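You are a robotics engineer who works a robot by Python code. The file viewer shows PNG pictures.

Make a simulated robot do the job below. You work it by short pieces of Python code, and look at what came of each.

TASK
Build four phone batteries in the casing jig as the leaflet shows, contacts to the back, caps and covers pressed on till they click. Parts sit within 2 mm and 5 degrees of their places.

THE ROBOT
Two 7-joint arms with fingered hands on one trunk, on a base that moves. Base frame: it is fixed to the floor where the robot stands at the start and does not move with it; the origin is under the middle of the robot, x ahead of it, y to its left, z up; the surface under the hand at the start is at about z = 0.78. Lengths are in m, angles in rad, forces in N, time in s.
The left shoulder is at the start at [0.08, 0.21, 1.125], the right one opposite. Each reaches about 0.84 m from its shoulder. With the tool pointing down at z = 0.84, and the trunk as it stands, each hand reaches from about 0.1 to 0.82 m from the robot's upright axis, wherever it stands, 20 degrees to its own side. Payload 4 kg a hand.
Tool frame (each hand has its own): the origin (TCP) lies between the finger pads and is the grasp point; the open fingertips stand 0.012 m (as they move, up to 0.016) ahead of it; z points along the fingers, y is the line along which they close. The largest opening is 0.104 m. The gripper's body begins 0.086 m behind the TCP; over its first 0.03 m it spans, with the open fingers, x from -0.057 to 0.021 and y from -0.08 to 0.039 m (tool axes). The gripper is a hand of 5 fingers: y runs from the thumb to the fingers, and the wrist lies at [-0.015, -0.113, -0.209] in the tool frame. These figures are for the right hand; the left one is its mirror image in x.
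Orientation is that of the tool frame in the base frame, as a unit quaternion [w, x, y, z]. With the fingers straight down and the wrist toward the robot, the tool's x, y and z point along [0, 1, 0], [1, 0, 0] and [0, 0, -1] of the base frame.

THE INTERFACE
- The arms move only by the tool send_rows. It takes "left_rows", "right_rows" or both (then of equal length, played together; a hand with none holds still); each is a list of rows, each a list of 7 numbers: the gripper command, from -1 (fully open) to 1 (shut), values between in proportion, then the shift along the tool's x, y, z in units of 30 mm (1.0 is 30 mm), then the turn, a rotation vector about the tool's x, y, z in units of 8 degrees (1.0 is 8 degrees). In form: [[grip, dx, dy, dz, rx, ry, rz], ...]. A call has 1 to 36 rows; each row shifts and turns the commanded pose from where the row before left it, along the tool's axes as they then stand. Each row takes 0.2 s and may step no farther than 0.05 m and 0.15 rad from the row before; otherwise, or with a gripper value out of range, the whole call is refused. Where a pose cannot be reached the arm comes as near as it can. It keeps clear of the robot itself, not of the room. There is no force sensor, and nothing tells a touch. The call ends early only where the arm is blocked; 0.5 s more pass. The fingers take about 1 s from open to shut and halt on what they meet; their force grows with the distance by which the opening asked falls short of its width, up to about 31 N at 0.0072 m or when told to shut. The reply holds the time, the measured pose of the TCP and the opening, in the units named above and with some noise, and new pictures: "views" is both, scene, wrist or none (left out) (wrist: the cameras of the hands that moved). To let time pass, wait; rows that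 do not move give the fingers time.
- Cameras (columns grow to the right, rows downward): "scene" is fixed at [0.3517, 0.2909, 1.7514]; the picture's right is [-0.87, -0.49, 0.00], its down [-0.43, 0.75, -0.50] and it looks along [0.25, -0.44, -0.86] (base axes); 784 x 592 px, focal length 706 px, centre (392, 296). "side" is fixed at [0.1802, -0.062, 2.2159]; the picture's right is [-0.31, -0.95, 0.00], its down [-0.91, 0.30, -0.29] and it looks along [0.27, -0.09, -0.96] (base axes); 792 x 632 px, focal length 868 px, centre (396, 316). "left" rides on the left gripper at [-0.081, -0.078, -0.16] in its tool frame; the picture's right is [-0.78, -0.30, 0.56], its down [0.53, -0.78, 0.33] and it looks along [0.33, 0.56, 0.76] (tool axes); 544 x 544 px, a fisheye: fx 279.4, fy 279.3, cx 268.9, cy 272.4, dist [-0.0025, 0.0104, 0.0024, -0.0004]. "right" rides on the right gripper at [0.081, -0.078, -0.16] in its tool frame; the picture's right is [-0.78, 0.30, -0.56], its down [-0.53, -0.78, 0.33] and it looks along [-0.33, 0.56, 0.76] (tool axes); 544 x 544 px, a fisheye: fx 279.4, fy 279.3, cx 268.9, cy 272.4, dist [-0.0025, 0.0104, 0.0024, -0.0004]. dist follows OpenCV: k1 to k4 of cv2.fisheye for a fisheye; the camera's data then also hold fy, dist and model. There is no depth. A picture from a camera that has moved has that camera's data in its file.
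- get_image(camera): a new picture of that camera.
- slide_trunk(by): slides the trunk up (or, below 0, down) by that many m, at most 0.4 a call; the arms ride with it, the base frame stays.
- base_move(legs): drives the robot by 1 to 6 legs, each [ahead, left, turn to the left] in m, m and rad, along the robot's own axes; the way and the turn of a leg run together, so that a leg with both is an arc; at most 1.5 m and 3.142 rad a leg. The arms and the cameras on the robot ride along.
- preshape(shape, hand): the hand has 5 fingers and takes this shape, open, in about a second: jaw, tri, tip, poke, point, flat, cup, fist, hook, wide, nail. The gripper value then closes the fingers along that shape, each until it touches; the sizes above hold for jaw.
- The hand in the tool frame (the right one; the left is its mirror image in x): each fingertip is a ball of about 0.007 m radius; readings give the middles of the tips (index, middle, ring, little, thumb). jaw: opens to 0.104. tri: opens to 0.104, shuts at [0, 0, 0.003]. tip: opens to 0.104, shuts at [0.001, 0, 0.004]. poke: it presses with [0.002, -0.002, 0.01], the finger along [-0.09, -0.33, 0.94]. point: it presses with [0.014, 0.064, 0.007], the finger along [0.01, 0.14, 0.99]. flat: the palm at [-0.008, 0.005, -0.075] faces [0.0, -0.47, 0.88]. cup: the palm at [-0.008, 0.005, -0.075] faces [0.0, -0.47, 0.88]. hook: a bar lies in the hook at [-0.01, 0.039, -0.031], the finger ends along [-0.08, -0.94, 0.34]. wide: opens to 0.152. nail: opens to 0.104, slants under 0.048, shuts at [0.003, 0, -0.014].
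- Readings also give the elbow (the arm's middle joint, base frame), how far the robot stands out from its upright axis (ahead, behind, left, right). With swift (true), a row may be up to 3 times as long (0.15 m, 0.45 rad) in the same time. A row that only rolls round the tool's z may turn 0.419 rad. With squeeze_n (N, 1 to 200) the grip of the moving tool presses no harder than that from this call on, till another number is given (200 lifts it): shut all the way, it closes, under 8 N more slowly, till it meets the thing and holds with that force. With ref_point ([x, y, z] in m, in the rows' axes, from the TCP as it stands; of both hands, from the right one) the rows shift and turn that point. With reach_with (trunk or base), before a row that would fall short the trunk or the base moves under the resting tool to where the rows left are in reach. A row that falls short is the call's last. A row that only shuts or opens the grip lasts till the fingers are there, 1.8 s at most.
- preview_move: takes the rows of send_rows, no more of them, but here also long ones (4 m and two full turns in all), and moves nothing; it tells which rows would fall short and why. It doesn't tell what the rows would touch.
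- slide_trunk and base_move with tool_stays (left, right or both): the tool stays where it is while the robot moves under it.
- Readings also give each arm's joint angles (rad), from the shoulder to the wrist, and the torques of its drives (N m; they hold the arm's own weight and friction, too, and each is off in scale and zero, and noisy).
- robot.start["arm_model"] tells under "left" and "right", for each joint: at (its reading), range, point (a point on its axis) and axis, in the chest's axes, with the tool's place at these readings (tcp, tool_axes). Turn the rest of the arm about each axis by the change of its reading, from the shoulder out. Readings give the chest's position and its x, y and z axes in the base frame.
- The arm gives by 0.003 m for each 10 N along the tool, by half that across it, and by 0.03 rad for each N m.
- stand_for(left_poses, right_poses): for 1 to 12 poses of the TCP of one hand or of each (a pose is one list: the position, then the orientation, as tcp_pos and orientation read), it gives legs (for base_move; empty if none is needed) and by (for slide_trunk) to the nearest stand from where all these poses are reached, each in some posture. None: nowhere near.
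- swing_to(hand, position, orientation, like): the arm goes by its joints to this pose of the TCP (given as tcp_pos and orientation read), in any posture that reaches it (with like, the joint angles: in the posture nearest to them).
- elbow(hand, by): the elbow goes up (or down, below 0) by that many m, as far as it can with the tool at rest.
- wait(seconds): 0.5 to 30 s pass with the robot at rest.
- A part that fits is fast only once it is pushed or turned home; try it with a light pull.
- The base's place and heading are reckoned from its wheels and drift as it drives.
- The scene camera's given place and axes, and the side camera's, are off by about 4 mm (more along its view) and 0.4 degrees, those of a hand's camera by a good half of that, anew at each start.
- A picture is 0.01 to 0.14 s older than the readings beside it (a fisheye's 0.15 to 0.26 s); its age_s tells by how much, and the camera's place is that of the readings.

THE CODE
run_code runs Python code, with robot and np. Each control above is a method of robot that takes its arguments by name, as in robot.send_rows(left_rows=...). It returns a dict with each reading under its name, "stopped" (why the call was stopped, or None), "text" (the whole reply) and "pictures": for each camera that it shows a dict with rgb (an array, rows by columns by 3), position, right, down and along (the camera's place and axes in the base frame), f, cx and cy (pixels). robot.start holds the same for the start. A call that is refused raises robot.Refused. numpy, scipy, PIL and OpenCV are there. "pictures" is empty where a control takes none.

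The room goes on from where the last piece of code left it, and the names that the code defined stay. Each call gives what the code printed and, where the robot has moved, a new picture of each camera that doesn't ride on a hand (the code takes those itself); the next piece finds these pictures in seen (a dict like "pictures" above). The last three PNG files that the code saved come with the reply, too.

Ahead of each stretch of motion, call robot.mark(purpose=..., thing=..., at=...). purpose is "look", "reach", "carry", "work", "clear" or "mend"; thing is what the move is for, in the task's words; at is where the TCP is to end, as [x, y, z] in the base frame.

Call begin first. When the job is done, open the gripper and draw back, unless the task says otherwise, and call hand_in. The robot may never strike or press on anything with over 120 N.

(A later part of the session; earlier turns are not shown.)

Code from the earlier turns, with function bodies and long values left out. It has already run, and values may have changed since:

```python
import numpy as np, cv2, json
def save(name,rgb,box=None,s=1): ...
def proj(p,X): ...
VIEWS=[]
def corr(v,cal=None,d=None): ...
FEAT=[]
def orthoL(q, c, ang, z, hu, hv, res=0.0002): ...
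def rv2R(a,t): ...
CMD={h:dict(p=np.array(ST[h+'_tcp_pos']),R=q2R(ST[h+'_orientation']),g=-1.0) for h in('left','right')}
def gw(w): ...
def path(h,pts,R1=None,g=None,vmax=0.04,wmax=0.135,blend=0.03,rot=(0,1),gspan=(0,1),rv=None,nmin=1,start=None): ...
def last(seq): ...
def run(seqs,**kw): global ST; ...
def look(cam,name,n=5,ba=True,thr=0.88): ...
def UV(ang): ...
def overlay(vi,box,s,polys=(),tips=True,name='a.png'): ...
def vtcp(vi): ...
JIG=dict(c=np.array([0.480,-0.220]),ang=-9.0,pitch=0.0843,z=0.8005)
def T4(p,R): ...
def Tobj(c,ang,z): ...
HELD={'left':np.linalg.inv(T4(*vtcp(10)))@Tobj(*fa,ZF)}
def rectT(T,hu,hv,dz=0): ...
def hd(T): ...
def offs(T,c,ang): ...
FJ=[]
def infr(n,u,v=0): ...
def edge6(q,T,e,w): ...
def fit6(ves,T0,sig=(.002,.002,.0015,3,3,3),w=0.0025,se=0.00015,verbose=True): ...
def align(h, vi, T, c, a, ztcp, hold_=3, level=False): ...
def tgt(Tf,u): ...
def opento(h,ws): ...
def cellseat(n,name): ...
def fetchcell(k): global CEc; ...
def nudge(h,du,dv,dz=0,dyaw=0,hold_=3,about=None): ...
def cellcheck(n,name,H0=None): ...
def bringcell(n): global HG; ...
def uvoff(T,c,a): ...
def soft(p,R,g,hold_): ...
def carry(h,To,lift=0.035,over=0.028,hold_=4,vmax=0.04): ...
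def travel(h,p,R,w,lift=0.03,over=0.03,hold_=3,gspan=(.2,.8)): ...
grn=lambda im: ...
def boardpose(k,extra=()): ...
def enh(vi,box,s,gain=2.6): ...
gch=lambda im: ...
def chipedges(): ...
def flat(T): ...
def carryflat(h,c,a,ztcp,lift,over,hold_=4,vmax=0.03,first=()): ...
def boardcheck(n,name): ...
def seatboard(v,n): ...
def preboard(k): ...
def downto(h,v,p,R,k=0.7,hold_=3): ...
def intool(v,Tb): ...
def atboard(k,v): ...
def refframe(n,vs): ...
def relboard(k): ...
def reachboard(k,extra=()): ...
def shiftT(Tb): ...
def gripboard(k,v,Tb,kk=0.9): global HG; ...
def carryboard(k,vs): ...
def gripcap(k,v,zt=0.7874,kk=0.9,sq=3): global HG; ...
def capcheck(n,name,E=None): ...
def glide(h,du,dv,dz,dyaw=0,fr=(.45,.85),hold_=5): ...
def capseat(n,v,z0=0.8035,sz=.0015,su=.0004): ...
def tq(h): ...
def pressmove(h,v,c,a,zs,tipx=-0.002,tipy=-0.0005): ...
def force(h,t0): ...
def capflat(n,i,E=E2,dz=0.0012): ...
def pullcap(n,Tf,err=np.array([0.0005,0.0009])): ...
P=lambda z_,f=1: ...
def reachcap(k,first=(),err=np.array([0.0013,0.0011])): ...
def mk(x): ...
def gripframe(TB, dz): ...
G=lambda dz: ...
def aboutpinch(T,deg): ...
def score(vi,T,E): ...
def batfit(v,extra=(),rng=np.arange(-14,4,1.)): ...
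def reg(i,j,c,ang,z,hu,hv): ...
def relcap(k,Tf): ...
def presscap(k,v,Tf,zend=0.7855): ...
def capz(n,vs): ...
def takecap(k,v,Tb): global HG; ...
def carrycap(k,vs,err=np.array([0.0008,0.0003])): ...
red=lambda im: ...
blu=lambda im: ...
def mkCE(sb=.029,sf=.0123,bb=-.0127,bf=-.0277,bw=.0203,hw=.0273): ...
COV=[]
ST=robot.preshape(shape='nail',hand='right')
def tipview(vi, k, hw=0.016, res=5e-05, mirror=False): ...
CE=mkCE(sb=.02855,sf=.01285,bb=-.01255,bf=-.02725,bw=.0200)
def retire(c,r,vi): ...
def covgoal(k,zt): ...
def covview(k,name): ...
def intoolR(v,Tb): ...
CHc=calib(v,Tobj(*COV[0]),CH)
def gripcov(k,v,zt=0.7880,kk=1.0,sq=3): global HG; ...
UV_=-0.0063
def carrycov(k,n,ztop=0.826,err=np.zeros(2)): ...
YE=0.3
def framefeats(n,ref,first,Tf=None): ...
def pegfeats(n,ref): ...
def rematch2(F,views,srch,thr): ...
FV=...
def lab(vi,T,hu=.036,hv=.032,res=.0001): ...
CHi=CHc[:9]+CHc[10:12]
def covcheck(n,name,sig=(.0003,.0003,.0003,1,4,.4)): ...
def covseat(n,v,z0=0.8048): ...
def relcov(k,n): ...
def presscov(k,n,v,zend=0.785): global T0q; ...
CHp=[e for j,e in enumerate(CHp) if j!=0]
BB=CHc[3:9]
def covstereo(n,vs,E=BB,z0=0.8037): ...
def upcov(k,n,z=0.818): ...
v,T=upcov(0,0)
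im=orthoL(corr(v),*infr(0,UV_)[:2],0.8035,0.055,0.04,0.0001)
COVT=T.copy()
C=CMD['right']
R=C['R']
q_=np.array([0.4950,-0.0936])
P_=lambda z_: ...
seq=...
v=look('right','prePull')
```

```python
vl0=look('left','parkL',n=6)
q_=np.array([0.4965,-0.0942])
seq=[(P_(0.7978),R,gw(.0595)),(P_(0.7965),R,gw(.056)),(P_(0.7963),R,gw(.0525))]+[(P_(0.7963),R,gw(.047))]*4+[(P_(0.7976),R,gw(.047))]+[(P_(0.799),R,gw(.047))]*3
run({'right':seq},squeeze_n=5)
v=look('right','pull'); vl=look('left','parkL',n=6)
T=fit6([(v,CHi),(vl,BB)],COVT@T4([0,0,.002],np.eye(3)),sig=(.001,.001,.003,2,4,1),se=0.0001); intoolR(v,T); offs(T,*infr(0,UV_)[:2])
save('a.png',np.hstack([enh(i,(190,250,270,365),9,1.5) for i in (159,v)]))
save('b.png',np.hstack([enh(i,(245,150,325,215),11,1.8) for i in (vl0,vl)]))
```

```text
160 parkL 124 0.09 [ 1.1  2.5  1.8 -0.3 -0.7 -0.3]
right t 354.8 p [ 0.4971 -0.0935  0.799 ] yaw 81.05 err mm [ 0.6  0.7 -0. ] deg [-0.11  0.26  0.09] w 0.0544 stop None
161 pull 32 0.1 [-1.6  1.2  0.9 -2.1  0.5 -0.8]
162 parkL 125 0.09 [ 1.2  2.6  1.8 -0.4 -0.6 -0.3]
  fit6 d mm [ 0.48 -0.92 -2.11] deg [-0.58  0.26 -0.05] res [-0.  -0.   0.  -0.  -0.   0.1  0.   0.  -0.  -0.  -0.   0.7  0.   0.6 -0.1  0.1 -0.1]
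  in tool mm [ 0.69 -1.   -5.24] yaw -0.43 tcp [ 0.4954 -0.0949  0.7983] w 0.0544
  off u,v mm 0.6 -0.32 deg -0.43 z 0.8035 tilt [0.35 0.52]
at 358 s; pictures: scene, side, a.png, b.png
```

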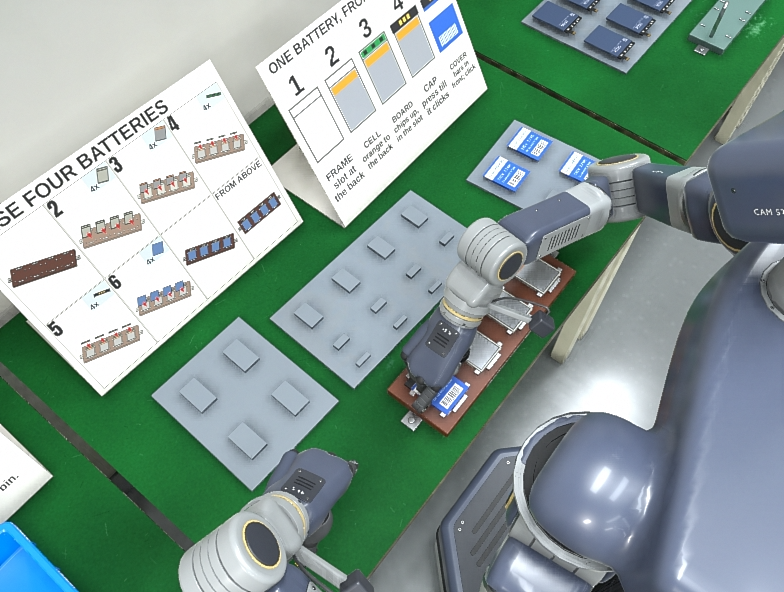

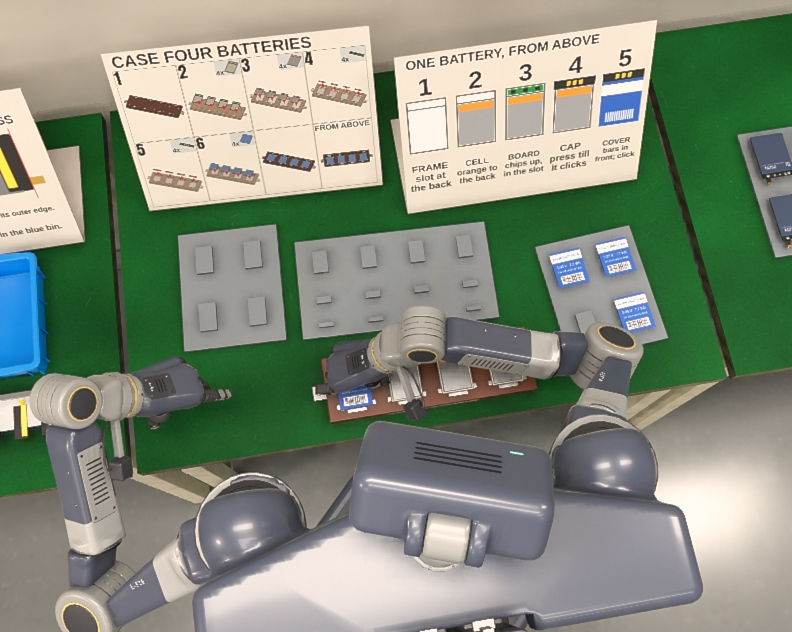

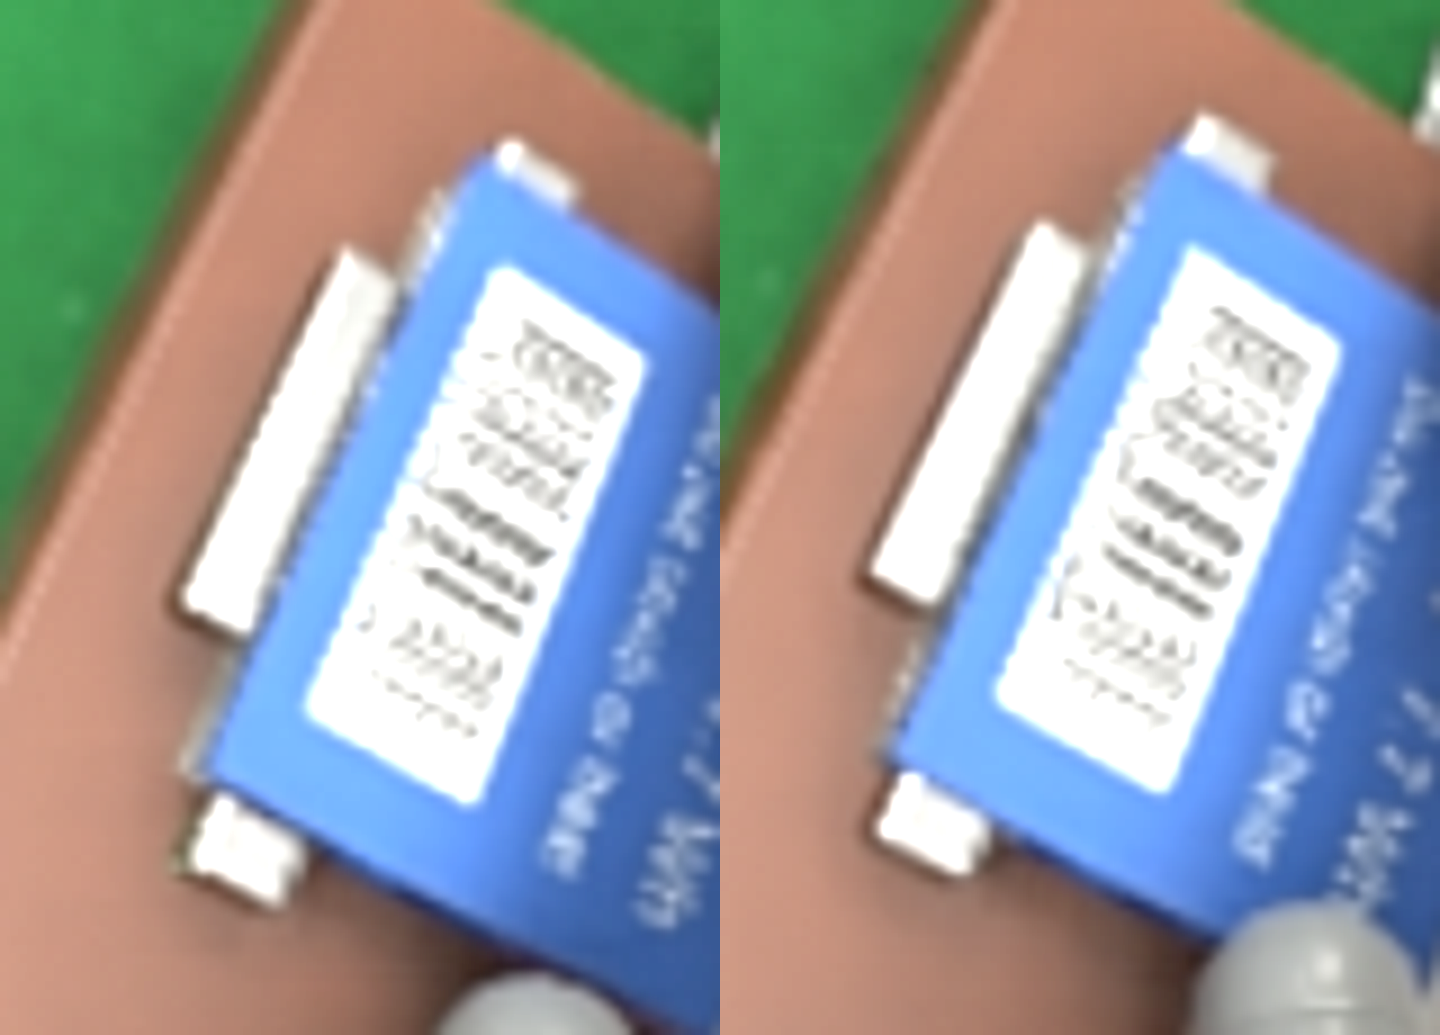

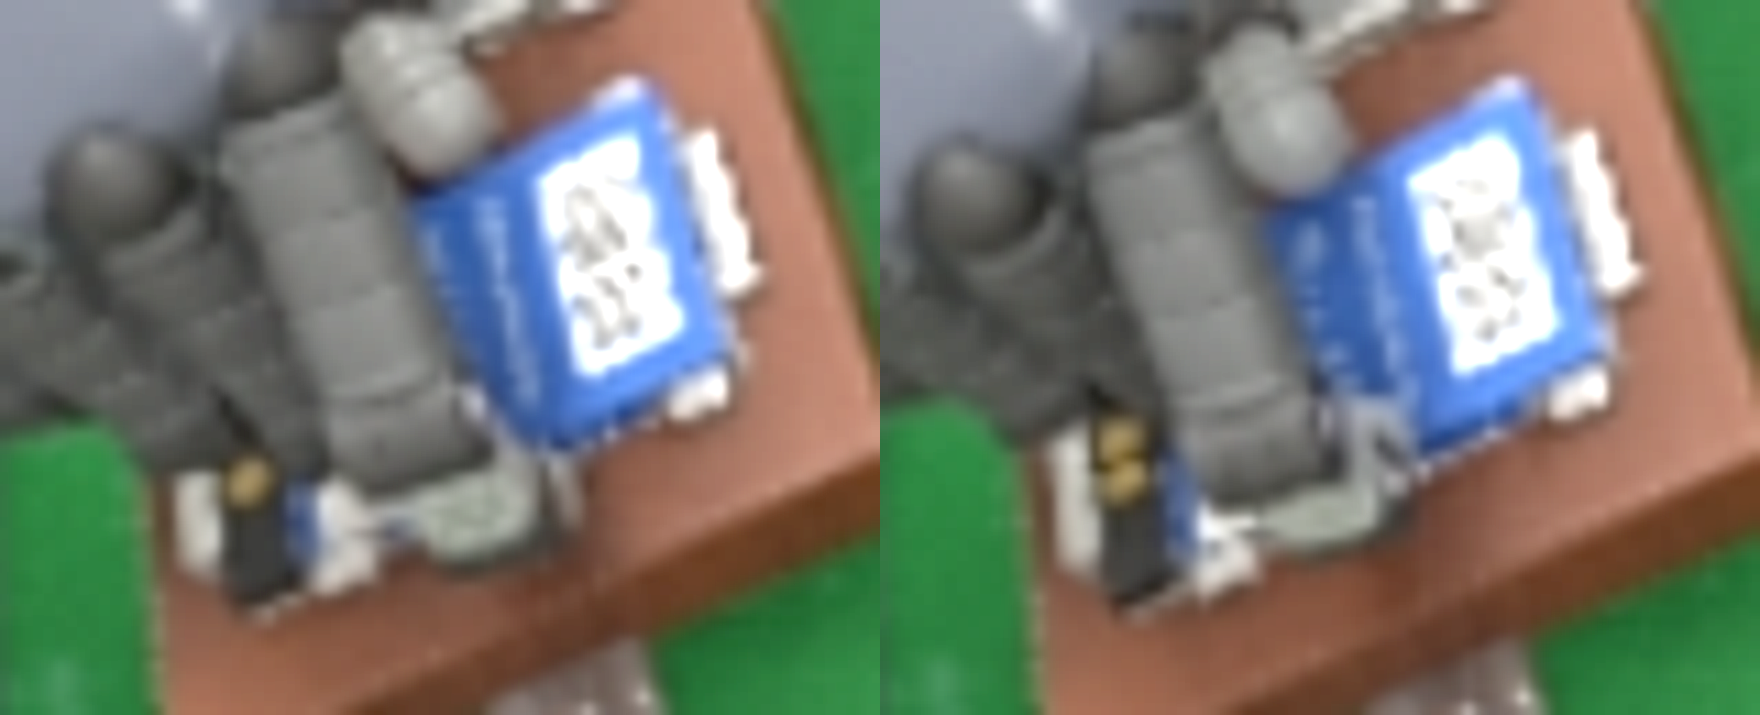

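```python
for k in (1,2,3):
    T_=fit6([(i,CE) for i in (142,144,145,146)] if k!=1 else [(i,CE) for i in (142,135,134,104)],Tobj(*COV[k]),sig=(.001,.001,.00005,.02,.02,.5),verbose=False); print(k,(T_[:2,3]-COV[k][0])*1e3,hd(T_)); COV[k]=(T_[:2,3].copy(),hd(T_),0.7961)
c=CMD['right']; p=c['p'].copy(); R=c['R']; g=gw(0.062)
robot.mark(purpose='clear',thing='cover 1',at=[float(p[0]),float(p[1]),0.82])
run({'right':[(p,R,gw(.0595)),(p+[0,0,.0012],R,gw(.0595)),(p+[0,0,.003],R,gw(.0595))]})
print(ST['right_gripper_width'])
assert ST['right_gripper_width']>0.058
def reachcov(k,first=(),err=np.array([0.,0.])):
    p,R=covgoal(k,0.7935); p[:2]-=err; R=rv2R([0,0,1],np.radians(-0.3))@R
    robot.mark(purpose='reach',thing='cover %d'%(k+1),at=[float(p[0]),float(p[1]),0.788])
    C=CMD['right']; p0=C['p']; g=gw(0.062); seq=[(np.r_[p0[:2],z_],C['R'],C['g']) for z_ in first]; st=last(seq) if seq else None
    seq+=path('right',[np.r_[p0[:2],0.835],p+[0,0,0.04],p+[0,0,.012]],R,g,blend=0.025,rot=(.1,.85),gspan=(.15,.75),start=st)
    seq+=[(p+[0,0,z_],R,g) for z_ in (0.008,0.0045,0.0018,0,0,0,0,0)]
    run({'right':seq},squeeze_n=200); print(ST['right_joint angles'])
    v=look('right','atCov%d'%(k+1)); T=fit6([(v,CHc)],Tobj(*COV[k]),sig=(.001,.001,.00005,.02,.02,.5),se=0.0001); COV[k]=(T[:2,3].copy(),hd(T),COV[k][2]); intoolR(v,T)
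    overlay(v,(170,220,350,400),6,[rectT(T,.0322,.0273)]); return v,T
v,Tb=reachcov(1,first=(0.806,0.812))
```

```text
1 [0.01916921 0.31728974] -4.4606207862936005
2 [0.0954899  0.01718898] -4.756931667559417
3 [ 0.28893628 -0.00931881] -4.712348301752893
right t 359.7 p [ 0.4958 -0.0942  0.8011] yaw 81.05 err mm [-0.7 -0.  -0.9] deg [0.05 0.32 0.09] w 0.0592 stop None
0.0592
right t 364.8 p [ 0.583 -0.517  0.794] yaw 85.22 err mm [ 1.4 -1.1  0.5] deg [ 0.09  0.15 -0.01] w 0.0612 stop None
[1.084, 1.073, -1.248, 1.145, 1.635, -1.684, -1.627]
163 atCov2 110 0.14 [-0.3 -0.6  0.  -0.1 -0.5 -0.8]
  fit6 d mm [ 0.06 -0.5  -0.01] deg [-0.   0.  -0.3] res [-0.  -0.   0.   0.1  0.1  0.1  0.1  0.   0.   0.  -0.1 -0.1 -0.1]
  in tool mm [ 0.21  0.97 -1.49] yaw 0.01 tcp [ 0.5823 -0.5171  0.7946] w 0.0612
at 366 s; pictures: scene, side, a.png
```

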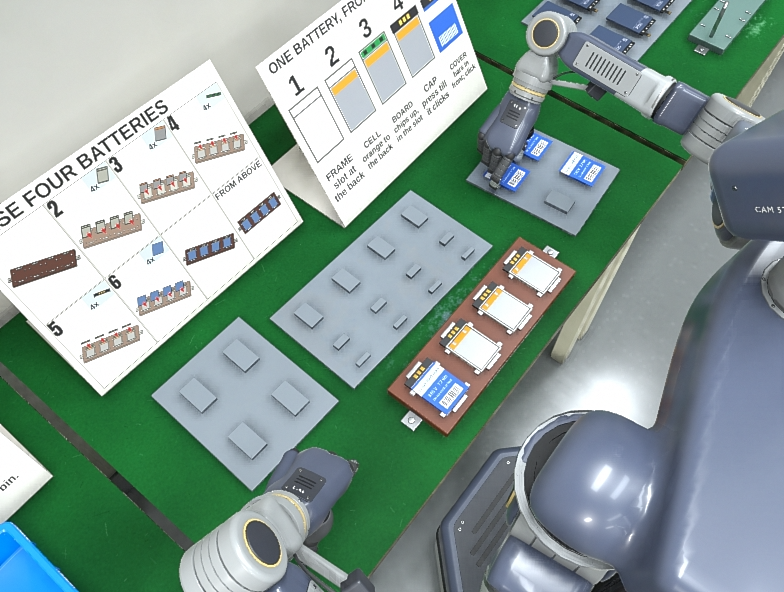

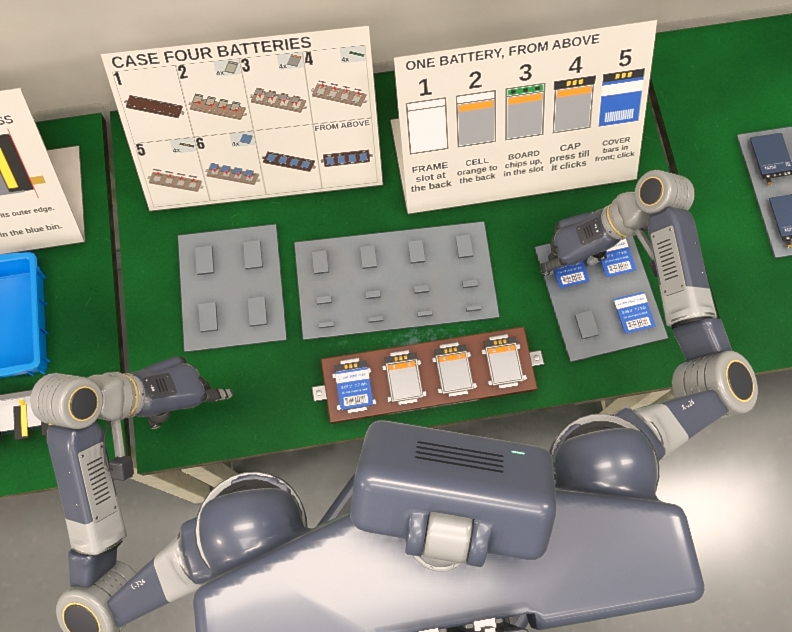

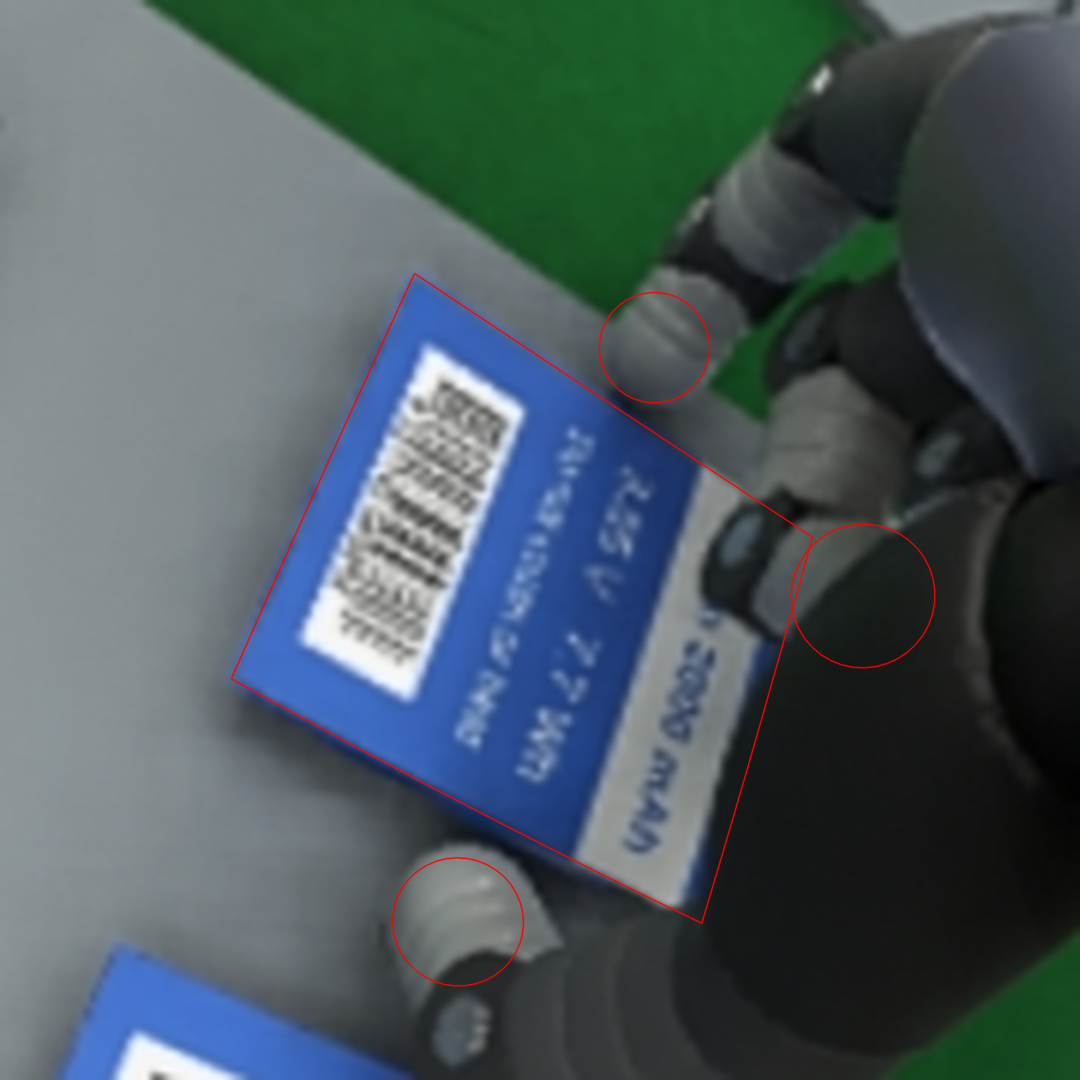

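```python
v,T=gripcov(1,v,zt=0.7882,kk=0.8)
```

```text
retired 9
d [-0.6  0.6 -6.4] [ 0.58092113 -0.51526641  0.7874    ]
right t 369.7 p [ 0.5803 -0.5157  0.7884] yaw 85.24 err mm [-0.6 -0.4  1. ] deg [-0.    0.17  0.  ] w 0.0576 stop None
164 gripCov2 101 0.11 [-2.3 -0.2 -0.7 -0.1  0.  -0.5]
  fit6 d mm [-0.12 -1.97  0.16] deg [ 0.97 -0.02  0.13] res [ 0.  -0.   0.   0.   0.1  0.1  0.   0.1 -0.  -0.  -0.  -0.1 -0. ]
  in tool mm [-1.81 -1.5  -7.57] yaw 0.17 tcp [ 0.5802 -0.5164  0.7887] w 0.0576
[-0.0003, 0.0326, -0.0075] [0.0002, -0.0371, -0.0075]
at 370 s; pictures: scene, side, a.png
```

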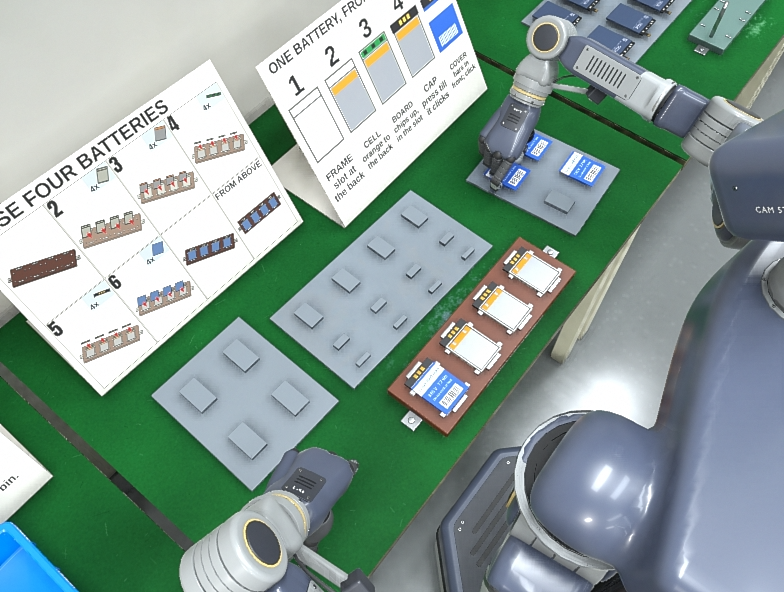

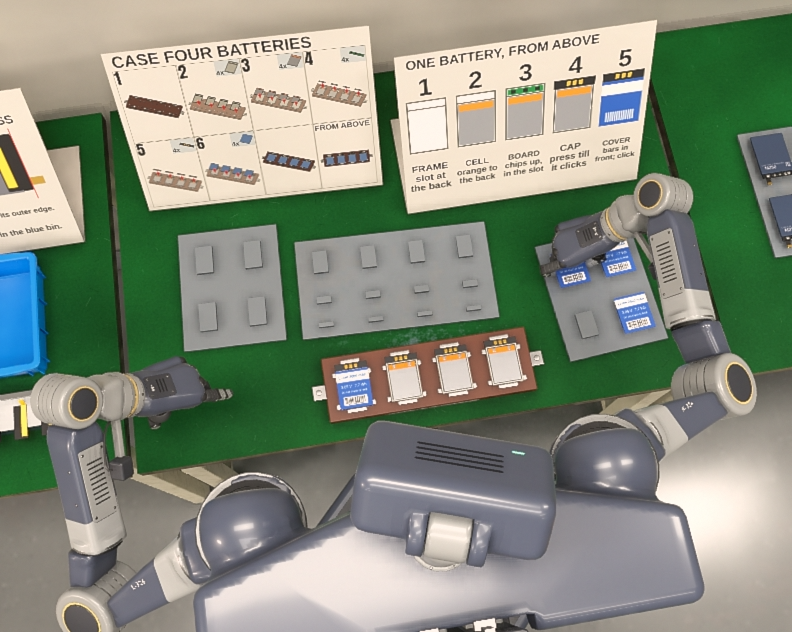

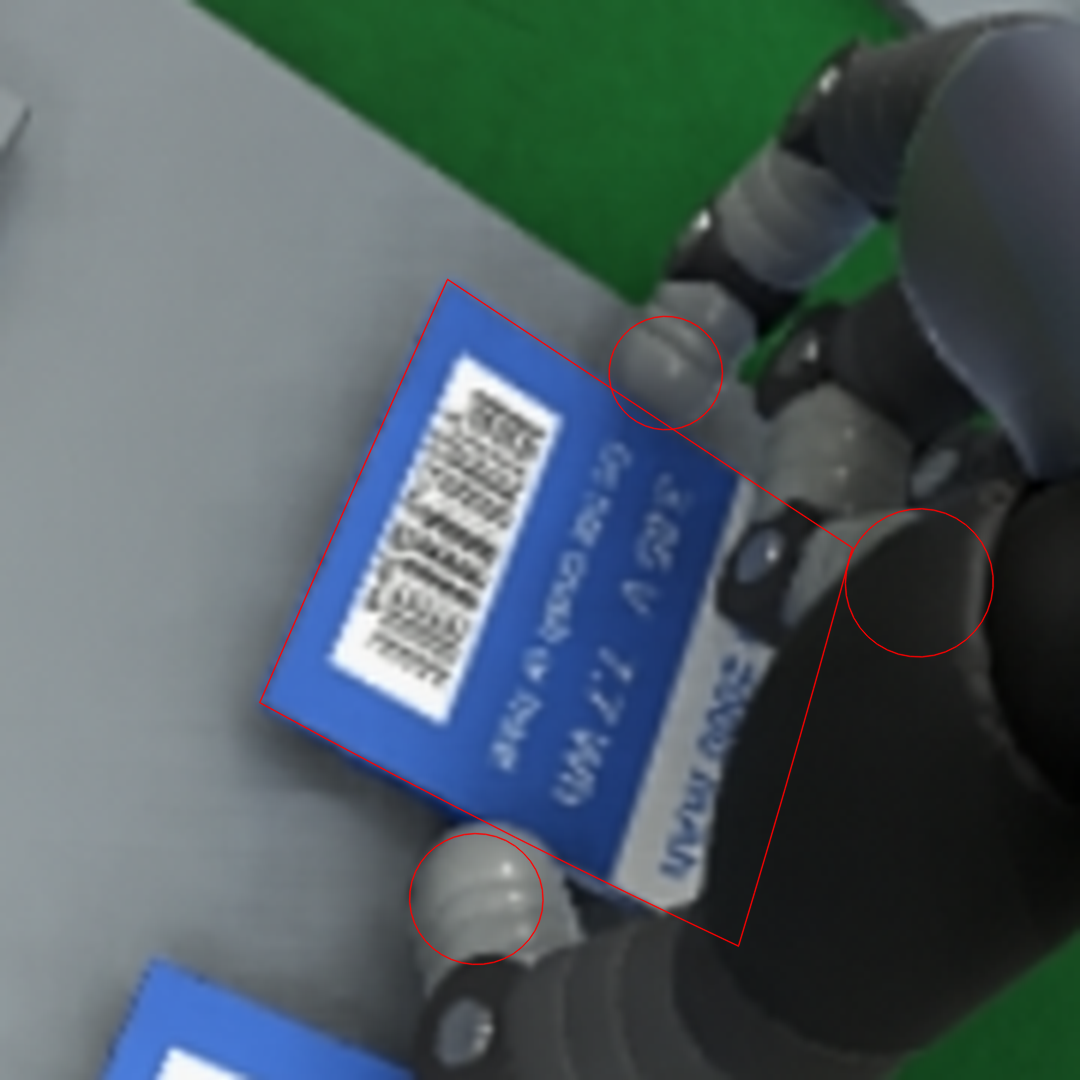

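```python
def carrycov(k,n,ztop=0.8125,err=np.zeros(2)):
    c,a,z=infr(n,UV_); robot.mark(purpose='carry',thing='cover %d'%(k+1),at=[float(c[0]),float(c[1]),0.797])
    h='right'; Tc=T4(CMD[h]['p'],CMD[h]['R']); To=Tc@HELD[h]; Rz=rv2R([0,0,1],np.radians((a-hd(To)+180)%360-180-YE))
    R=Rz@Tc[:3,:3]; p=np.r_[c-err,0]+Rz@(Tc[:3,3]-To[:3,3]); p[2]=ztop+HELD[h][2,3]; p0=CMD[h]['p']; g=CMD[h]['g']; R0=CMD[h]['R']
    run({h:[(p0+[0,0,z_],R0,g) for z_ in (0.0015,0.004,0.008,0.014)]})
    if ST['right_gripper_width']<0.053: print('LOST'); return False
    seq=path(h,[np.r_[p0[:2],0.83],np.r_[p[:2],0.832],p+[0,0,.006]],R,rot=(.1,.85),blend=0.022,vmax=0.035)+[(p+[0,0,.0032],R,g),(p+[0,0,.0012],R,g)]+[(p,R,g)]*6
    run({h:seq}); return True
YE=0.1
for f in FEAT:
    if f['tag']=='fr1': f['last']=len(VIEWS)-1
if carrycov(1,1,err=np.array([-0.0007,-0.0012])):
    v,T=covcheck(1,'hovN2',sig=(.0008,.0008,.001,2,6,.6)); HG=HELD['right']=np.linalg.inv(T4(*vtcp(v)))@T
```

```text
right t 371.9 p [ 0.5815 -0.5158  0.801 ] yaw 85.25 err mm [ 0.6 -0.5 -0.4] deg [0.07 0.2  0.01] w 0.0563 stop None
right t 376.6 p [ 0.4777 -0.175   0.805 ] yaw 80.73 err mm [-2.2  1.2  0. ] deg [-0.17  0.02  0.37] w 0.0552 stop None
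165 hovN2 42 0.17 [-1.8  0.7  0.4 -0.3  0.8 -0.4]
  fit6 d mm [0.48 0.81 2.34] deg [-1.63  3.17  0.29] res [ 0.   0.  -0.1  0.   0.1  0.1  0.1  0.  -0.  -0.2 -0.2]
  in tool mm [-2.29 -0.73 -9.93] yaw 0.46 tcp [ 0.4778 -0.1762  0.8048] w 0.0552
  off u,v mm -1.06 1.67 deg 0.47 z 0.8148 tilt [3.05 0.27]
  cmd [ 0.4798 -0.1761  0.8049]
  rim [0.35, 0.15, -0.2]
  fit6 d mm [-0.04  0.23 -0.01] deg [ 0.    0.   -0.23] res [-0.1 -0.2 -0.  -0.1  0.   0.   0.   0.   0.   0.4  0.4]
at 377 s; pictures: scene, side, a.png, b.png
```

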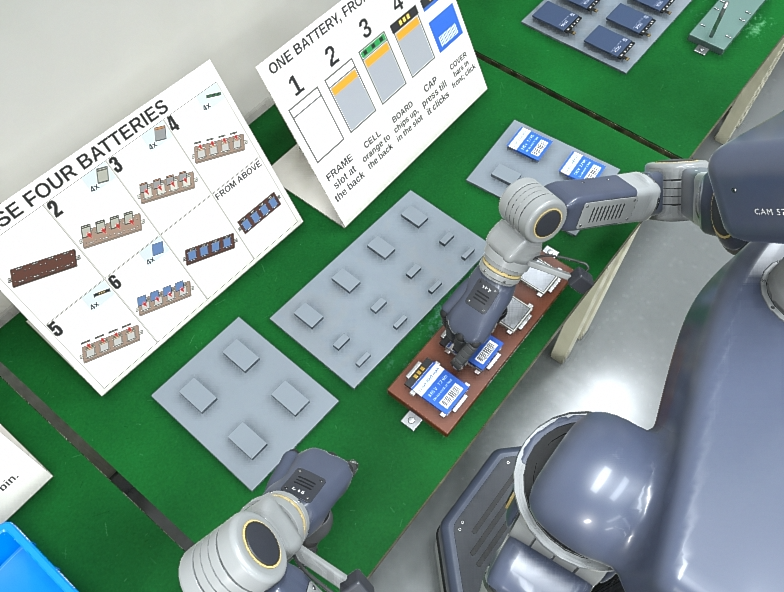

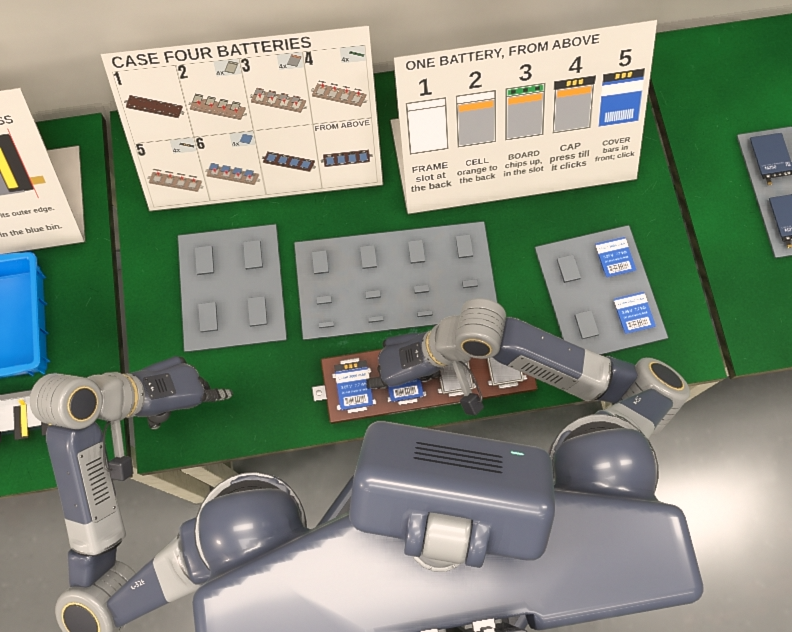

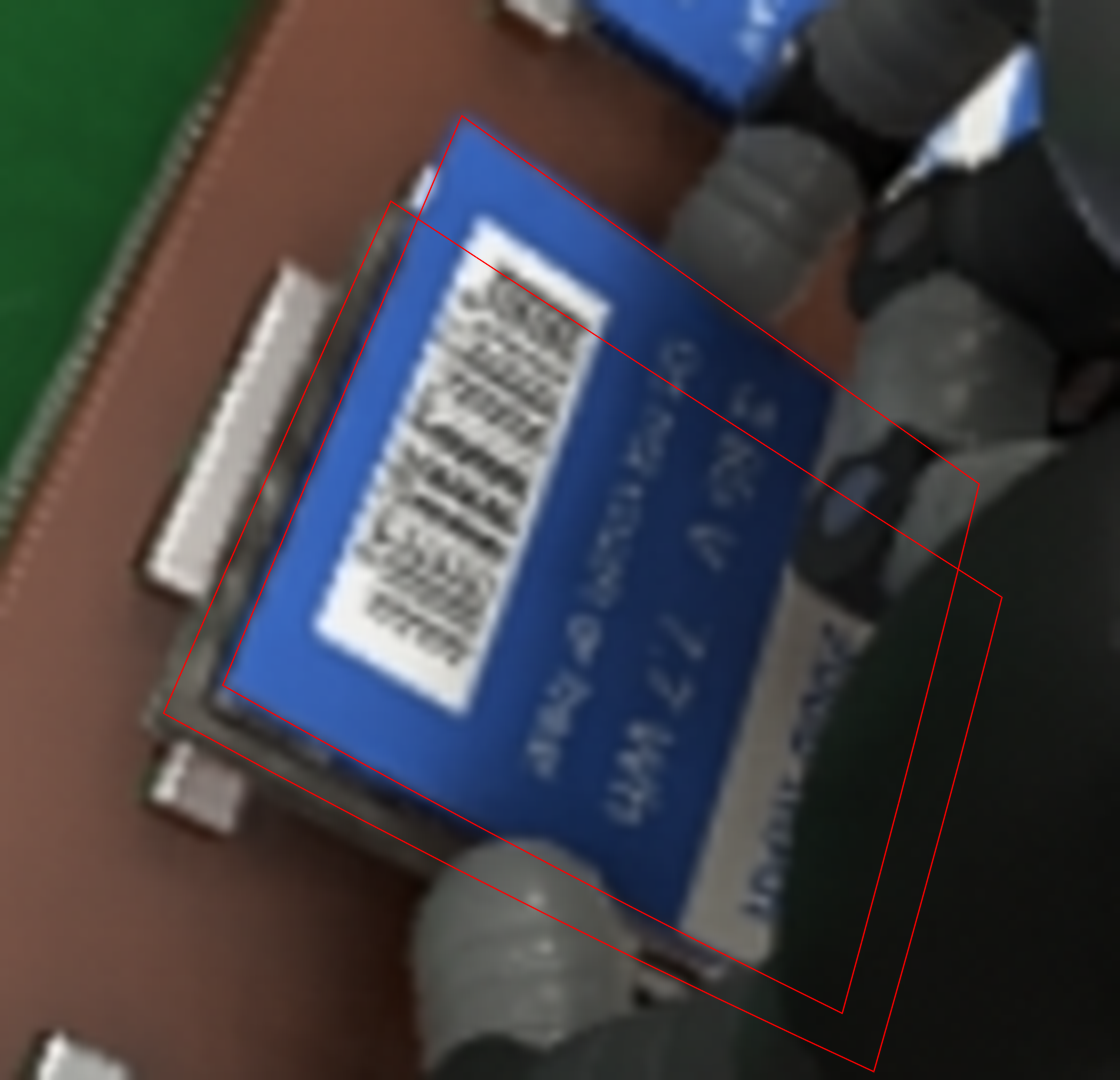

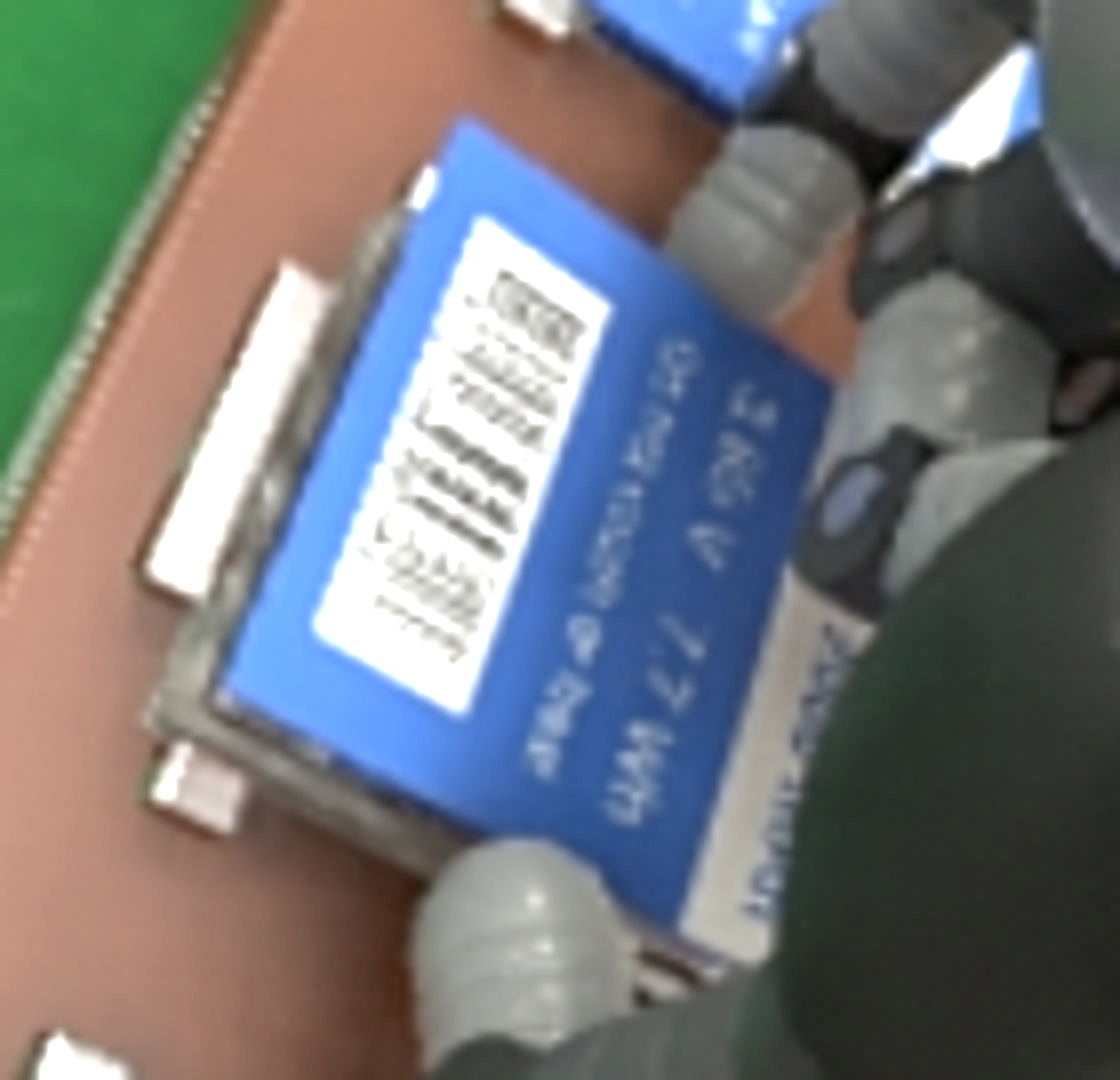

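```python
vl=look('left','parkL',n=6)
T0=T4(*vtcp(v))@HG
for ves in ([(v,CHi)],[(v,CHi+[CHc[12]])],[(v,CHi+[CHc[12]]),(vl,BB)]):
    T=fit6(ves,T0,sig=(.002,.002,.002,3,6,1),se=0.0001); intoolR(v,T); offs(T,*infr(1,UV_)[:2])
q=corr(v); print([float(round(edge6(q,Tobj(*FJ[1]),e,.0012)[0]*1e3,2)) for e in FV[:5]])
save('a.png',np.hstack([lab(v,T),cv2.resize(lab(vl,T),(641,721))]))
```

```text
166 parkL 131 0.09 [ 1.2  2.3  1.9 -0.3 -0.5 -0.1]
  fit6 d mm [-0.44 -0.59  0.76] deg [-0.57  0.54 -0.26] res [-0.  -0.  -0.  -0.   0.1  0.1  0.1 -0.   0.  -0.1 -0.2]
  in tool mm [ -1.9   -1.32 -10.72] yaw 0.19 tcp [ 0.4777 -0.1762  0.8048] w 0.0552
  off u,v mm -1.45 1.08 deg 0.21 z 0.8156 tilt [3.68 0.75]
  fit6 d mm [-0.5  -0.61  0.85] deg [-0.59  0.64 -0.26] res [-0.  -0.  -0.   0.   0.1  0.1  0.1 -0.   0.  -0.1 -0.2  0. ]
  in tool mm [ -1.83  -1.34 -10.81] yaw 0.19 tcp [ 0.4777 -0.1762  0.8048] w 0.0552
  off u,v mm -1.52 1.06 deg 0.21 z 0.8157 tilt [3.77 0.76]
  fit6 d mm [-0.31 -0.37  0.51] deg [-0.32  0.33 -0.13] res [ 0.   0.  -0.1  0.   0.1  0.1  0.1 -0.1 -0.  -0.1 -0.2  0.1  1.   0.   1.  -0.2  0.8 -0.1]
  in tool mm [ -2.01  -1.09 -10.46] yaw 0.33 tcp [ 0.4777 -0.1762  0.8048] w 0.0552
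  off u,v mm -1.34 1.3 deg 0.34 z 0.8153 tilt [3.42 0.54]
[0.35, 0.15, -0.2, -0.05, -0.05]
at 380 s; pictures: a.png
```

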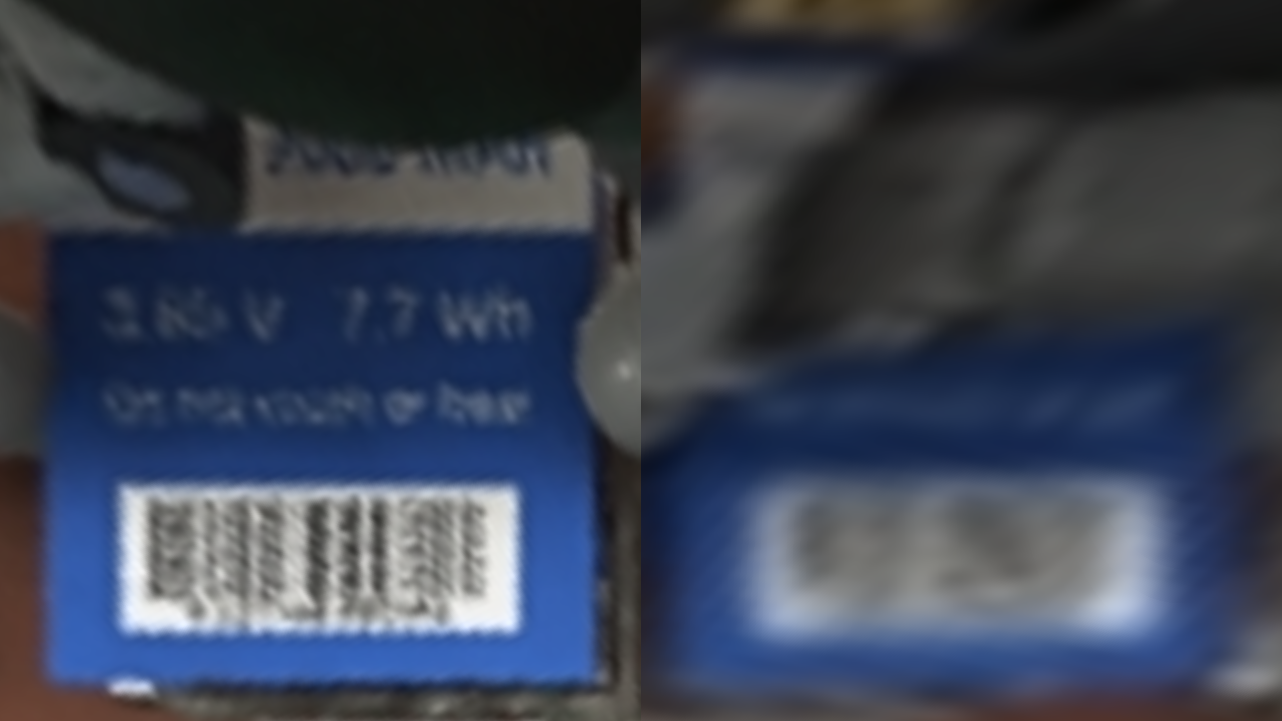

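```python
HG=HELD['right']=np.linalg.inv(T4(*vtcp(v)))@T
def glide2(du,dv,dz,dyaw=0,pitch=0,fr=(.4,.75),hold_=6):
    h='right'; U,V=UV(JIG['ang']); c=CMD[h]; d=du*U+dv*V; piv=c['p']+c['R']@HELD[h][:3,3]; seq=[]
    for f in list(fr)+[1]*hold_:
        fa=min(1,f*1.4); Q=rv2R([0,0,1],np.radians(dyaw*fa))@rv2R(V,np.radians(pitch*fa))
        seq.append((piv+Q@(c['p']-piv)+d+[0,0,dz*f],Q@c['R'],c['g']))
    run({h:seq})
glide2(0.0005,-0.0003,-0.006,-0.25,-3.0)
v,T=covcheck(1,'lowN2')
```

```text
right t 383.5 p [ 0.4817 -0.1777  0.7999] yaw 80.31 err mm [ 0.9 -1.1  1.1] deg [-0.06  0.02  0.19] w 0.0546 stop None
167 lowN2 42 0.15 [ 0.9  0.3 -0.3 -2.1 -0.6  0. ]
  fit6 d mm [-0.21  0.12 -0.04] deg [ 1.08  0.03 -0.54] res [-0.   0.   0.   0.   0.1  0.1  0.1 -0.   0.  -0.1 -0.1]
  in tool mm [ -1.8   -0.97 -10.44] yaw -0.2 tcp [ 0.4799 -0.1773  0.7989] w 0.0546
  off u,v mm 0.17 0.65 deg -0.49 z 0.8094 tilt [ 0.33 -0.28]
  cmd [ 0.4808 -0.1766  0.7988]
  rim [0.3, 0.4, -1.2]
  fit6 d mm [-0.07  0.3  -0.02] deg [ 0.    0.   -0.06] res [-0.1 -0.1 -0.  -0.1 -0.1 -0.   0.   0.1  0.1  0.5  0.5]
at 384 s; pictures: scene, side, a.png, b.png
```

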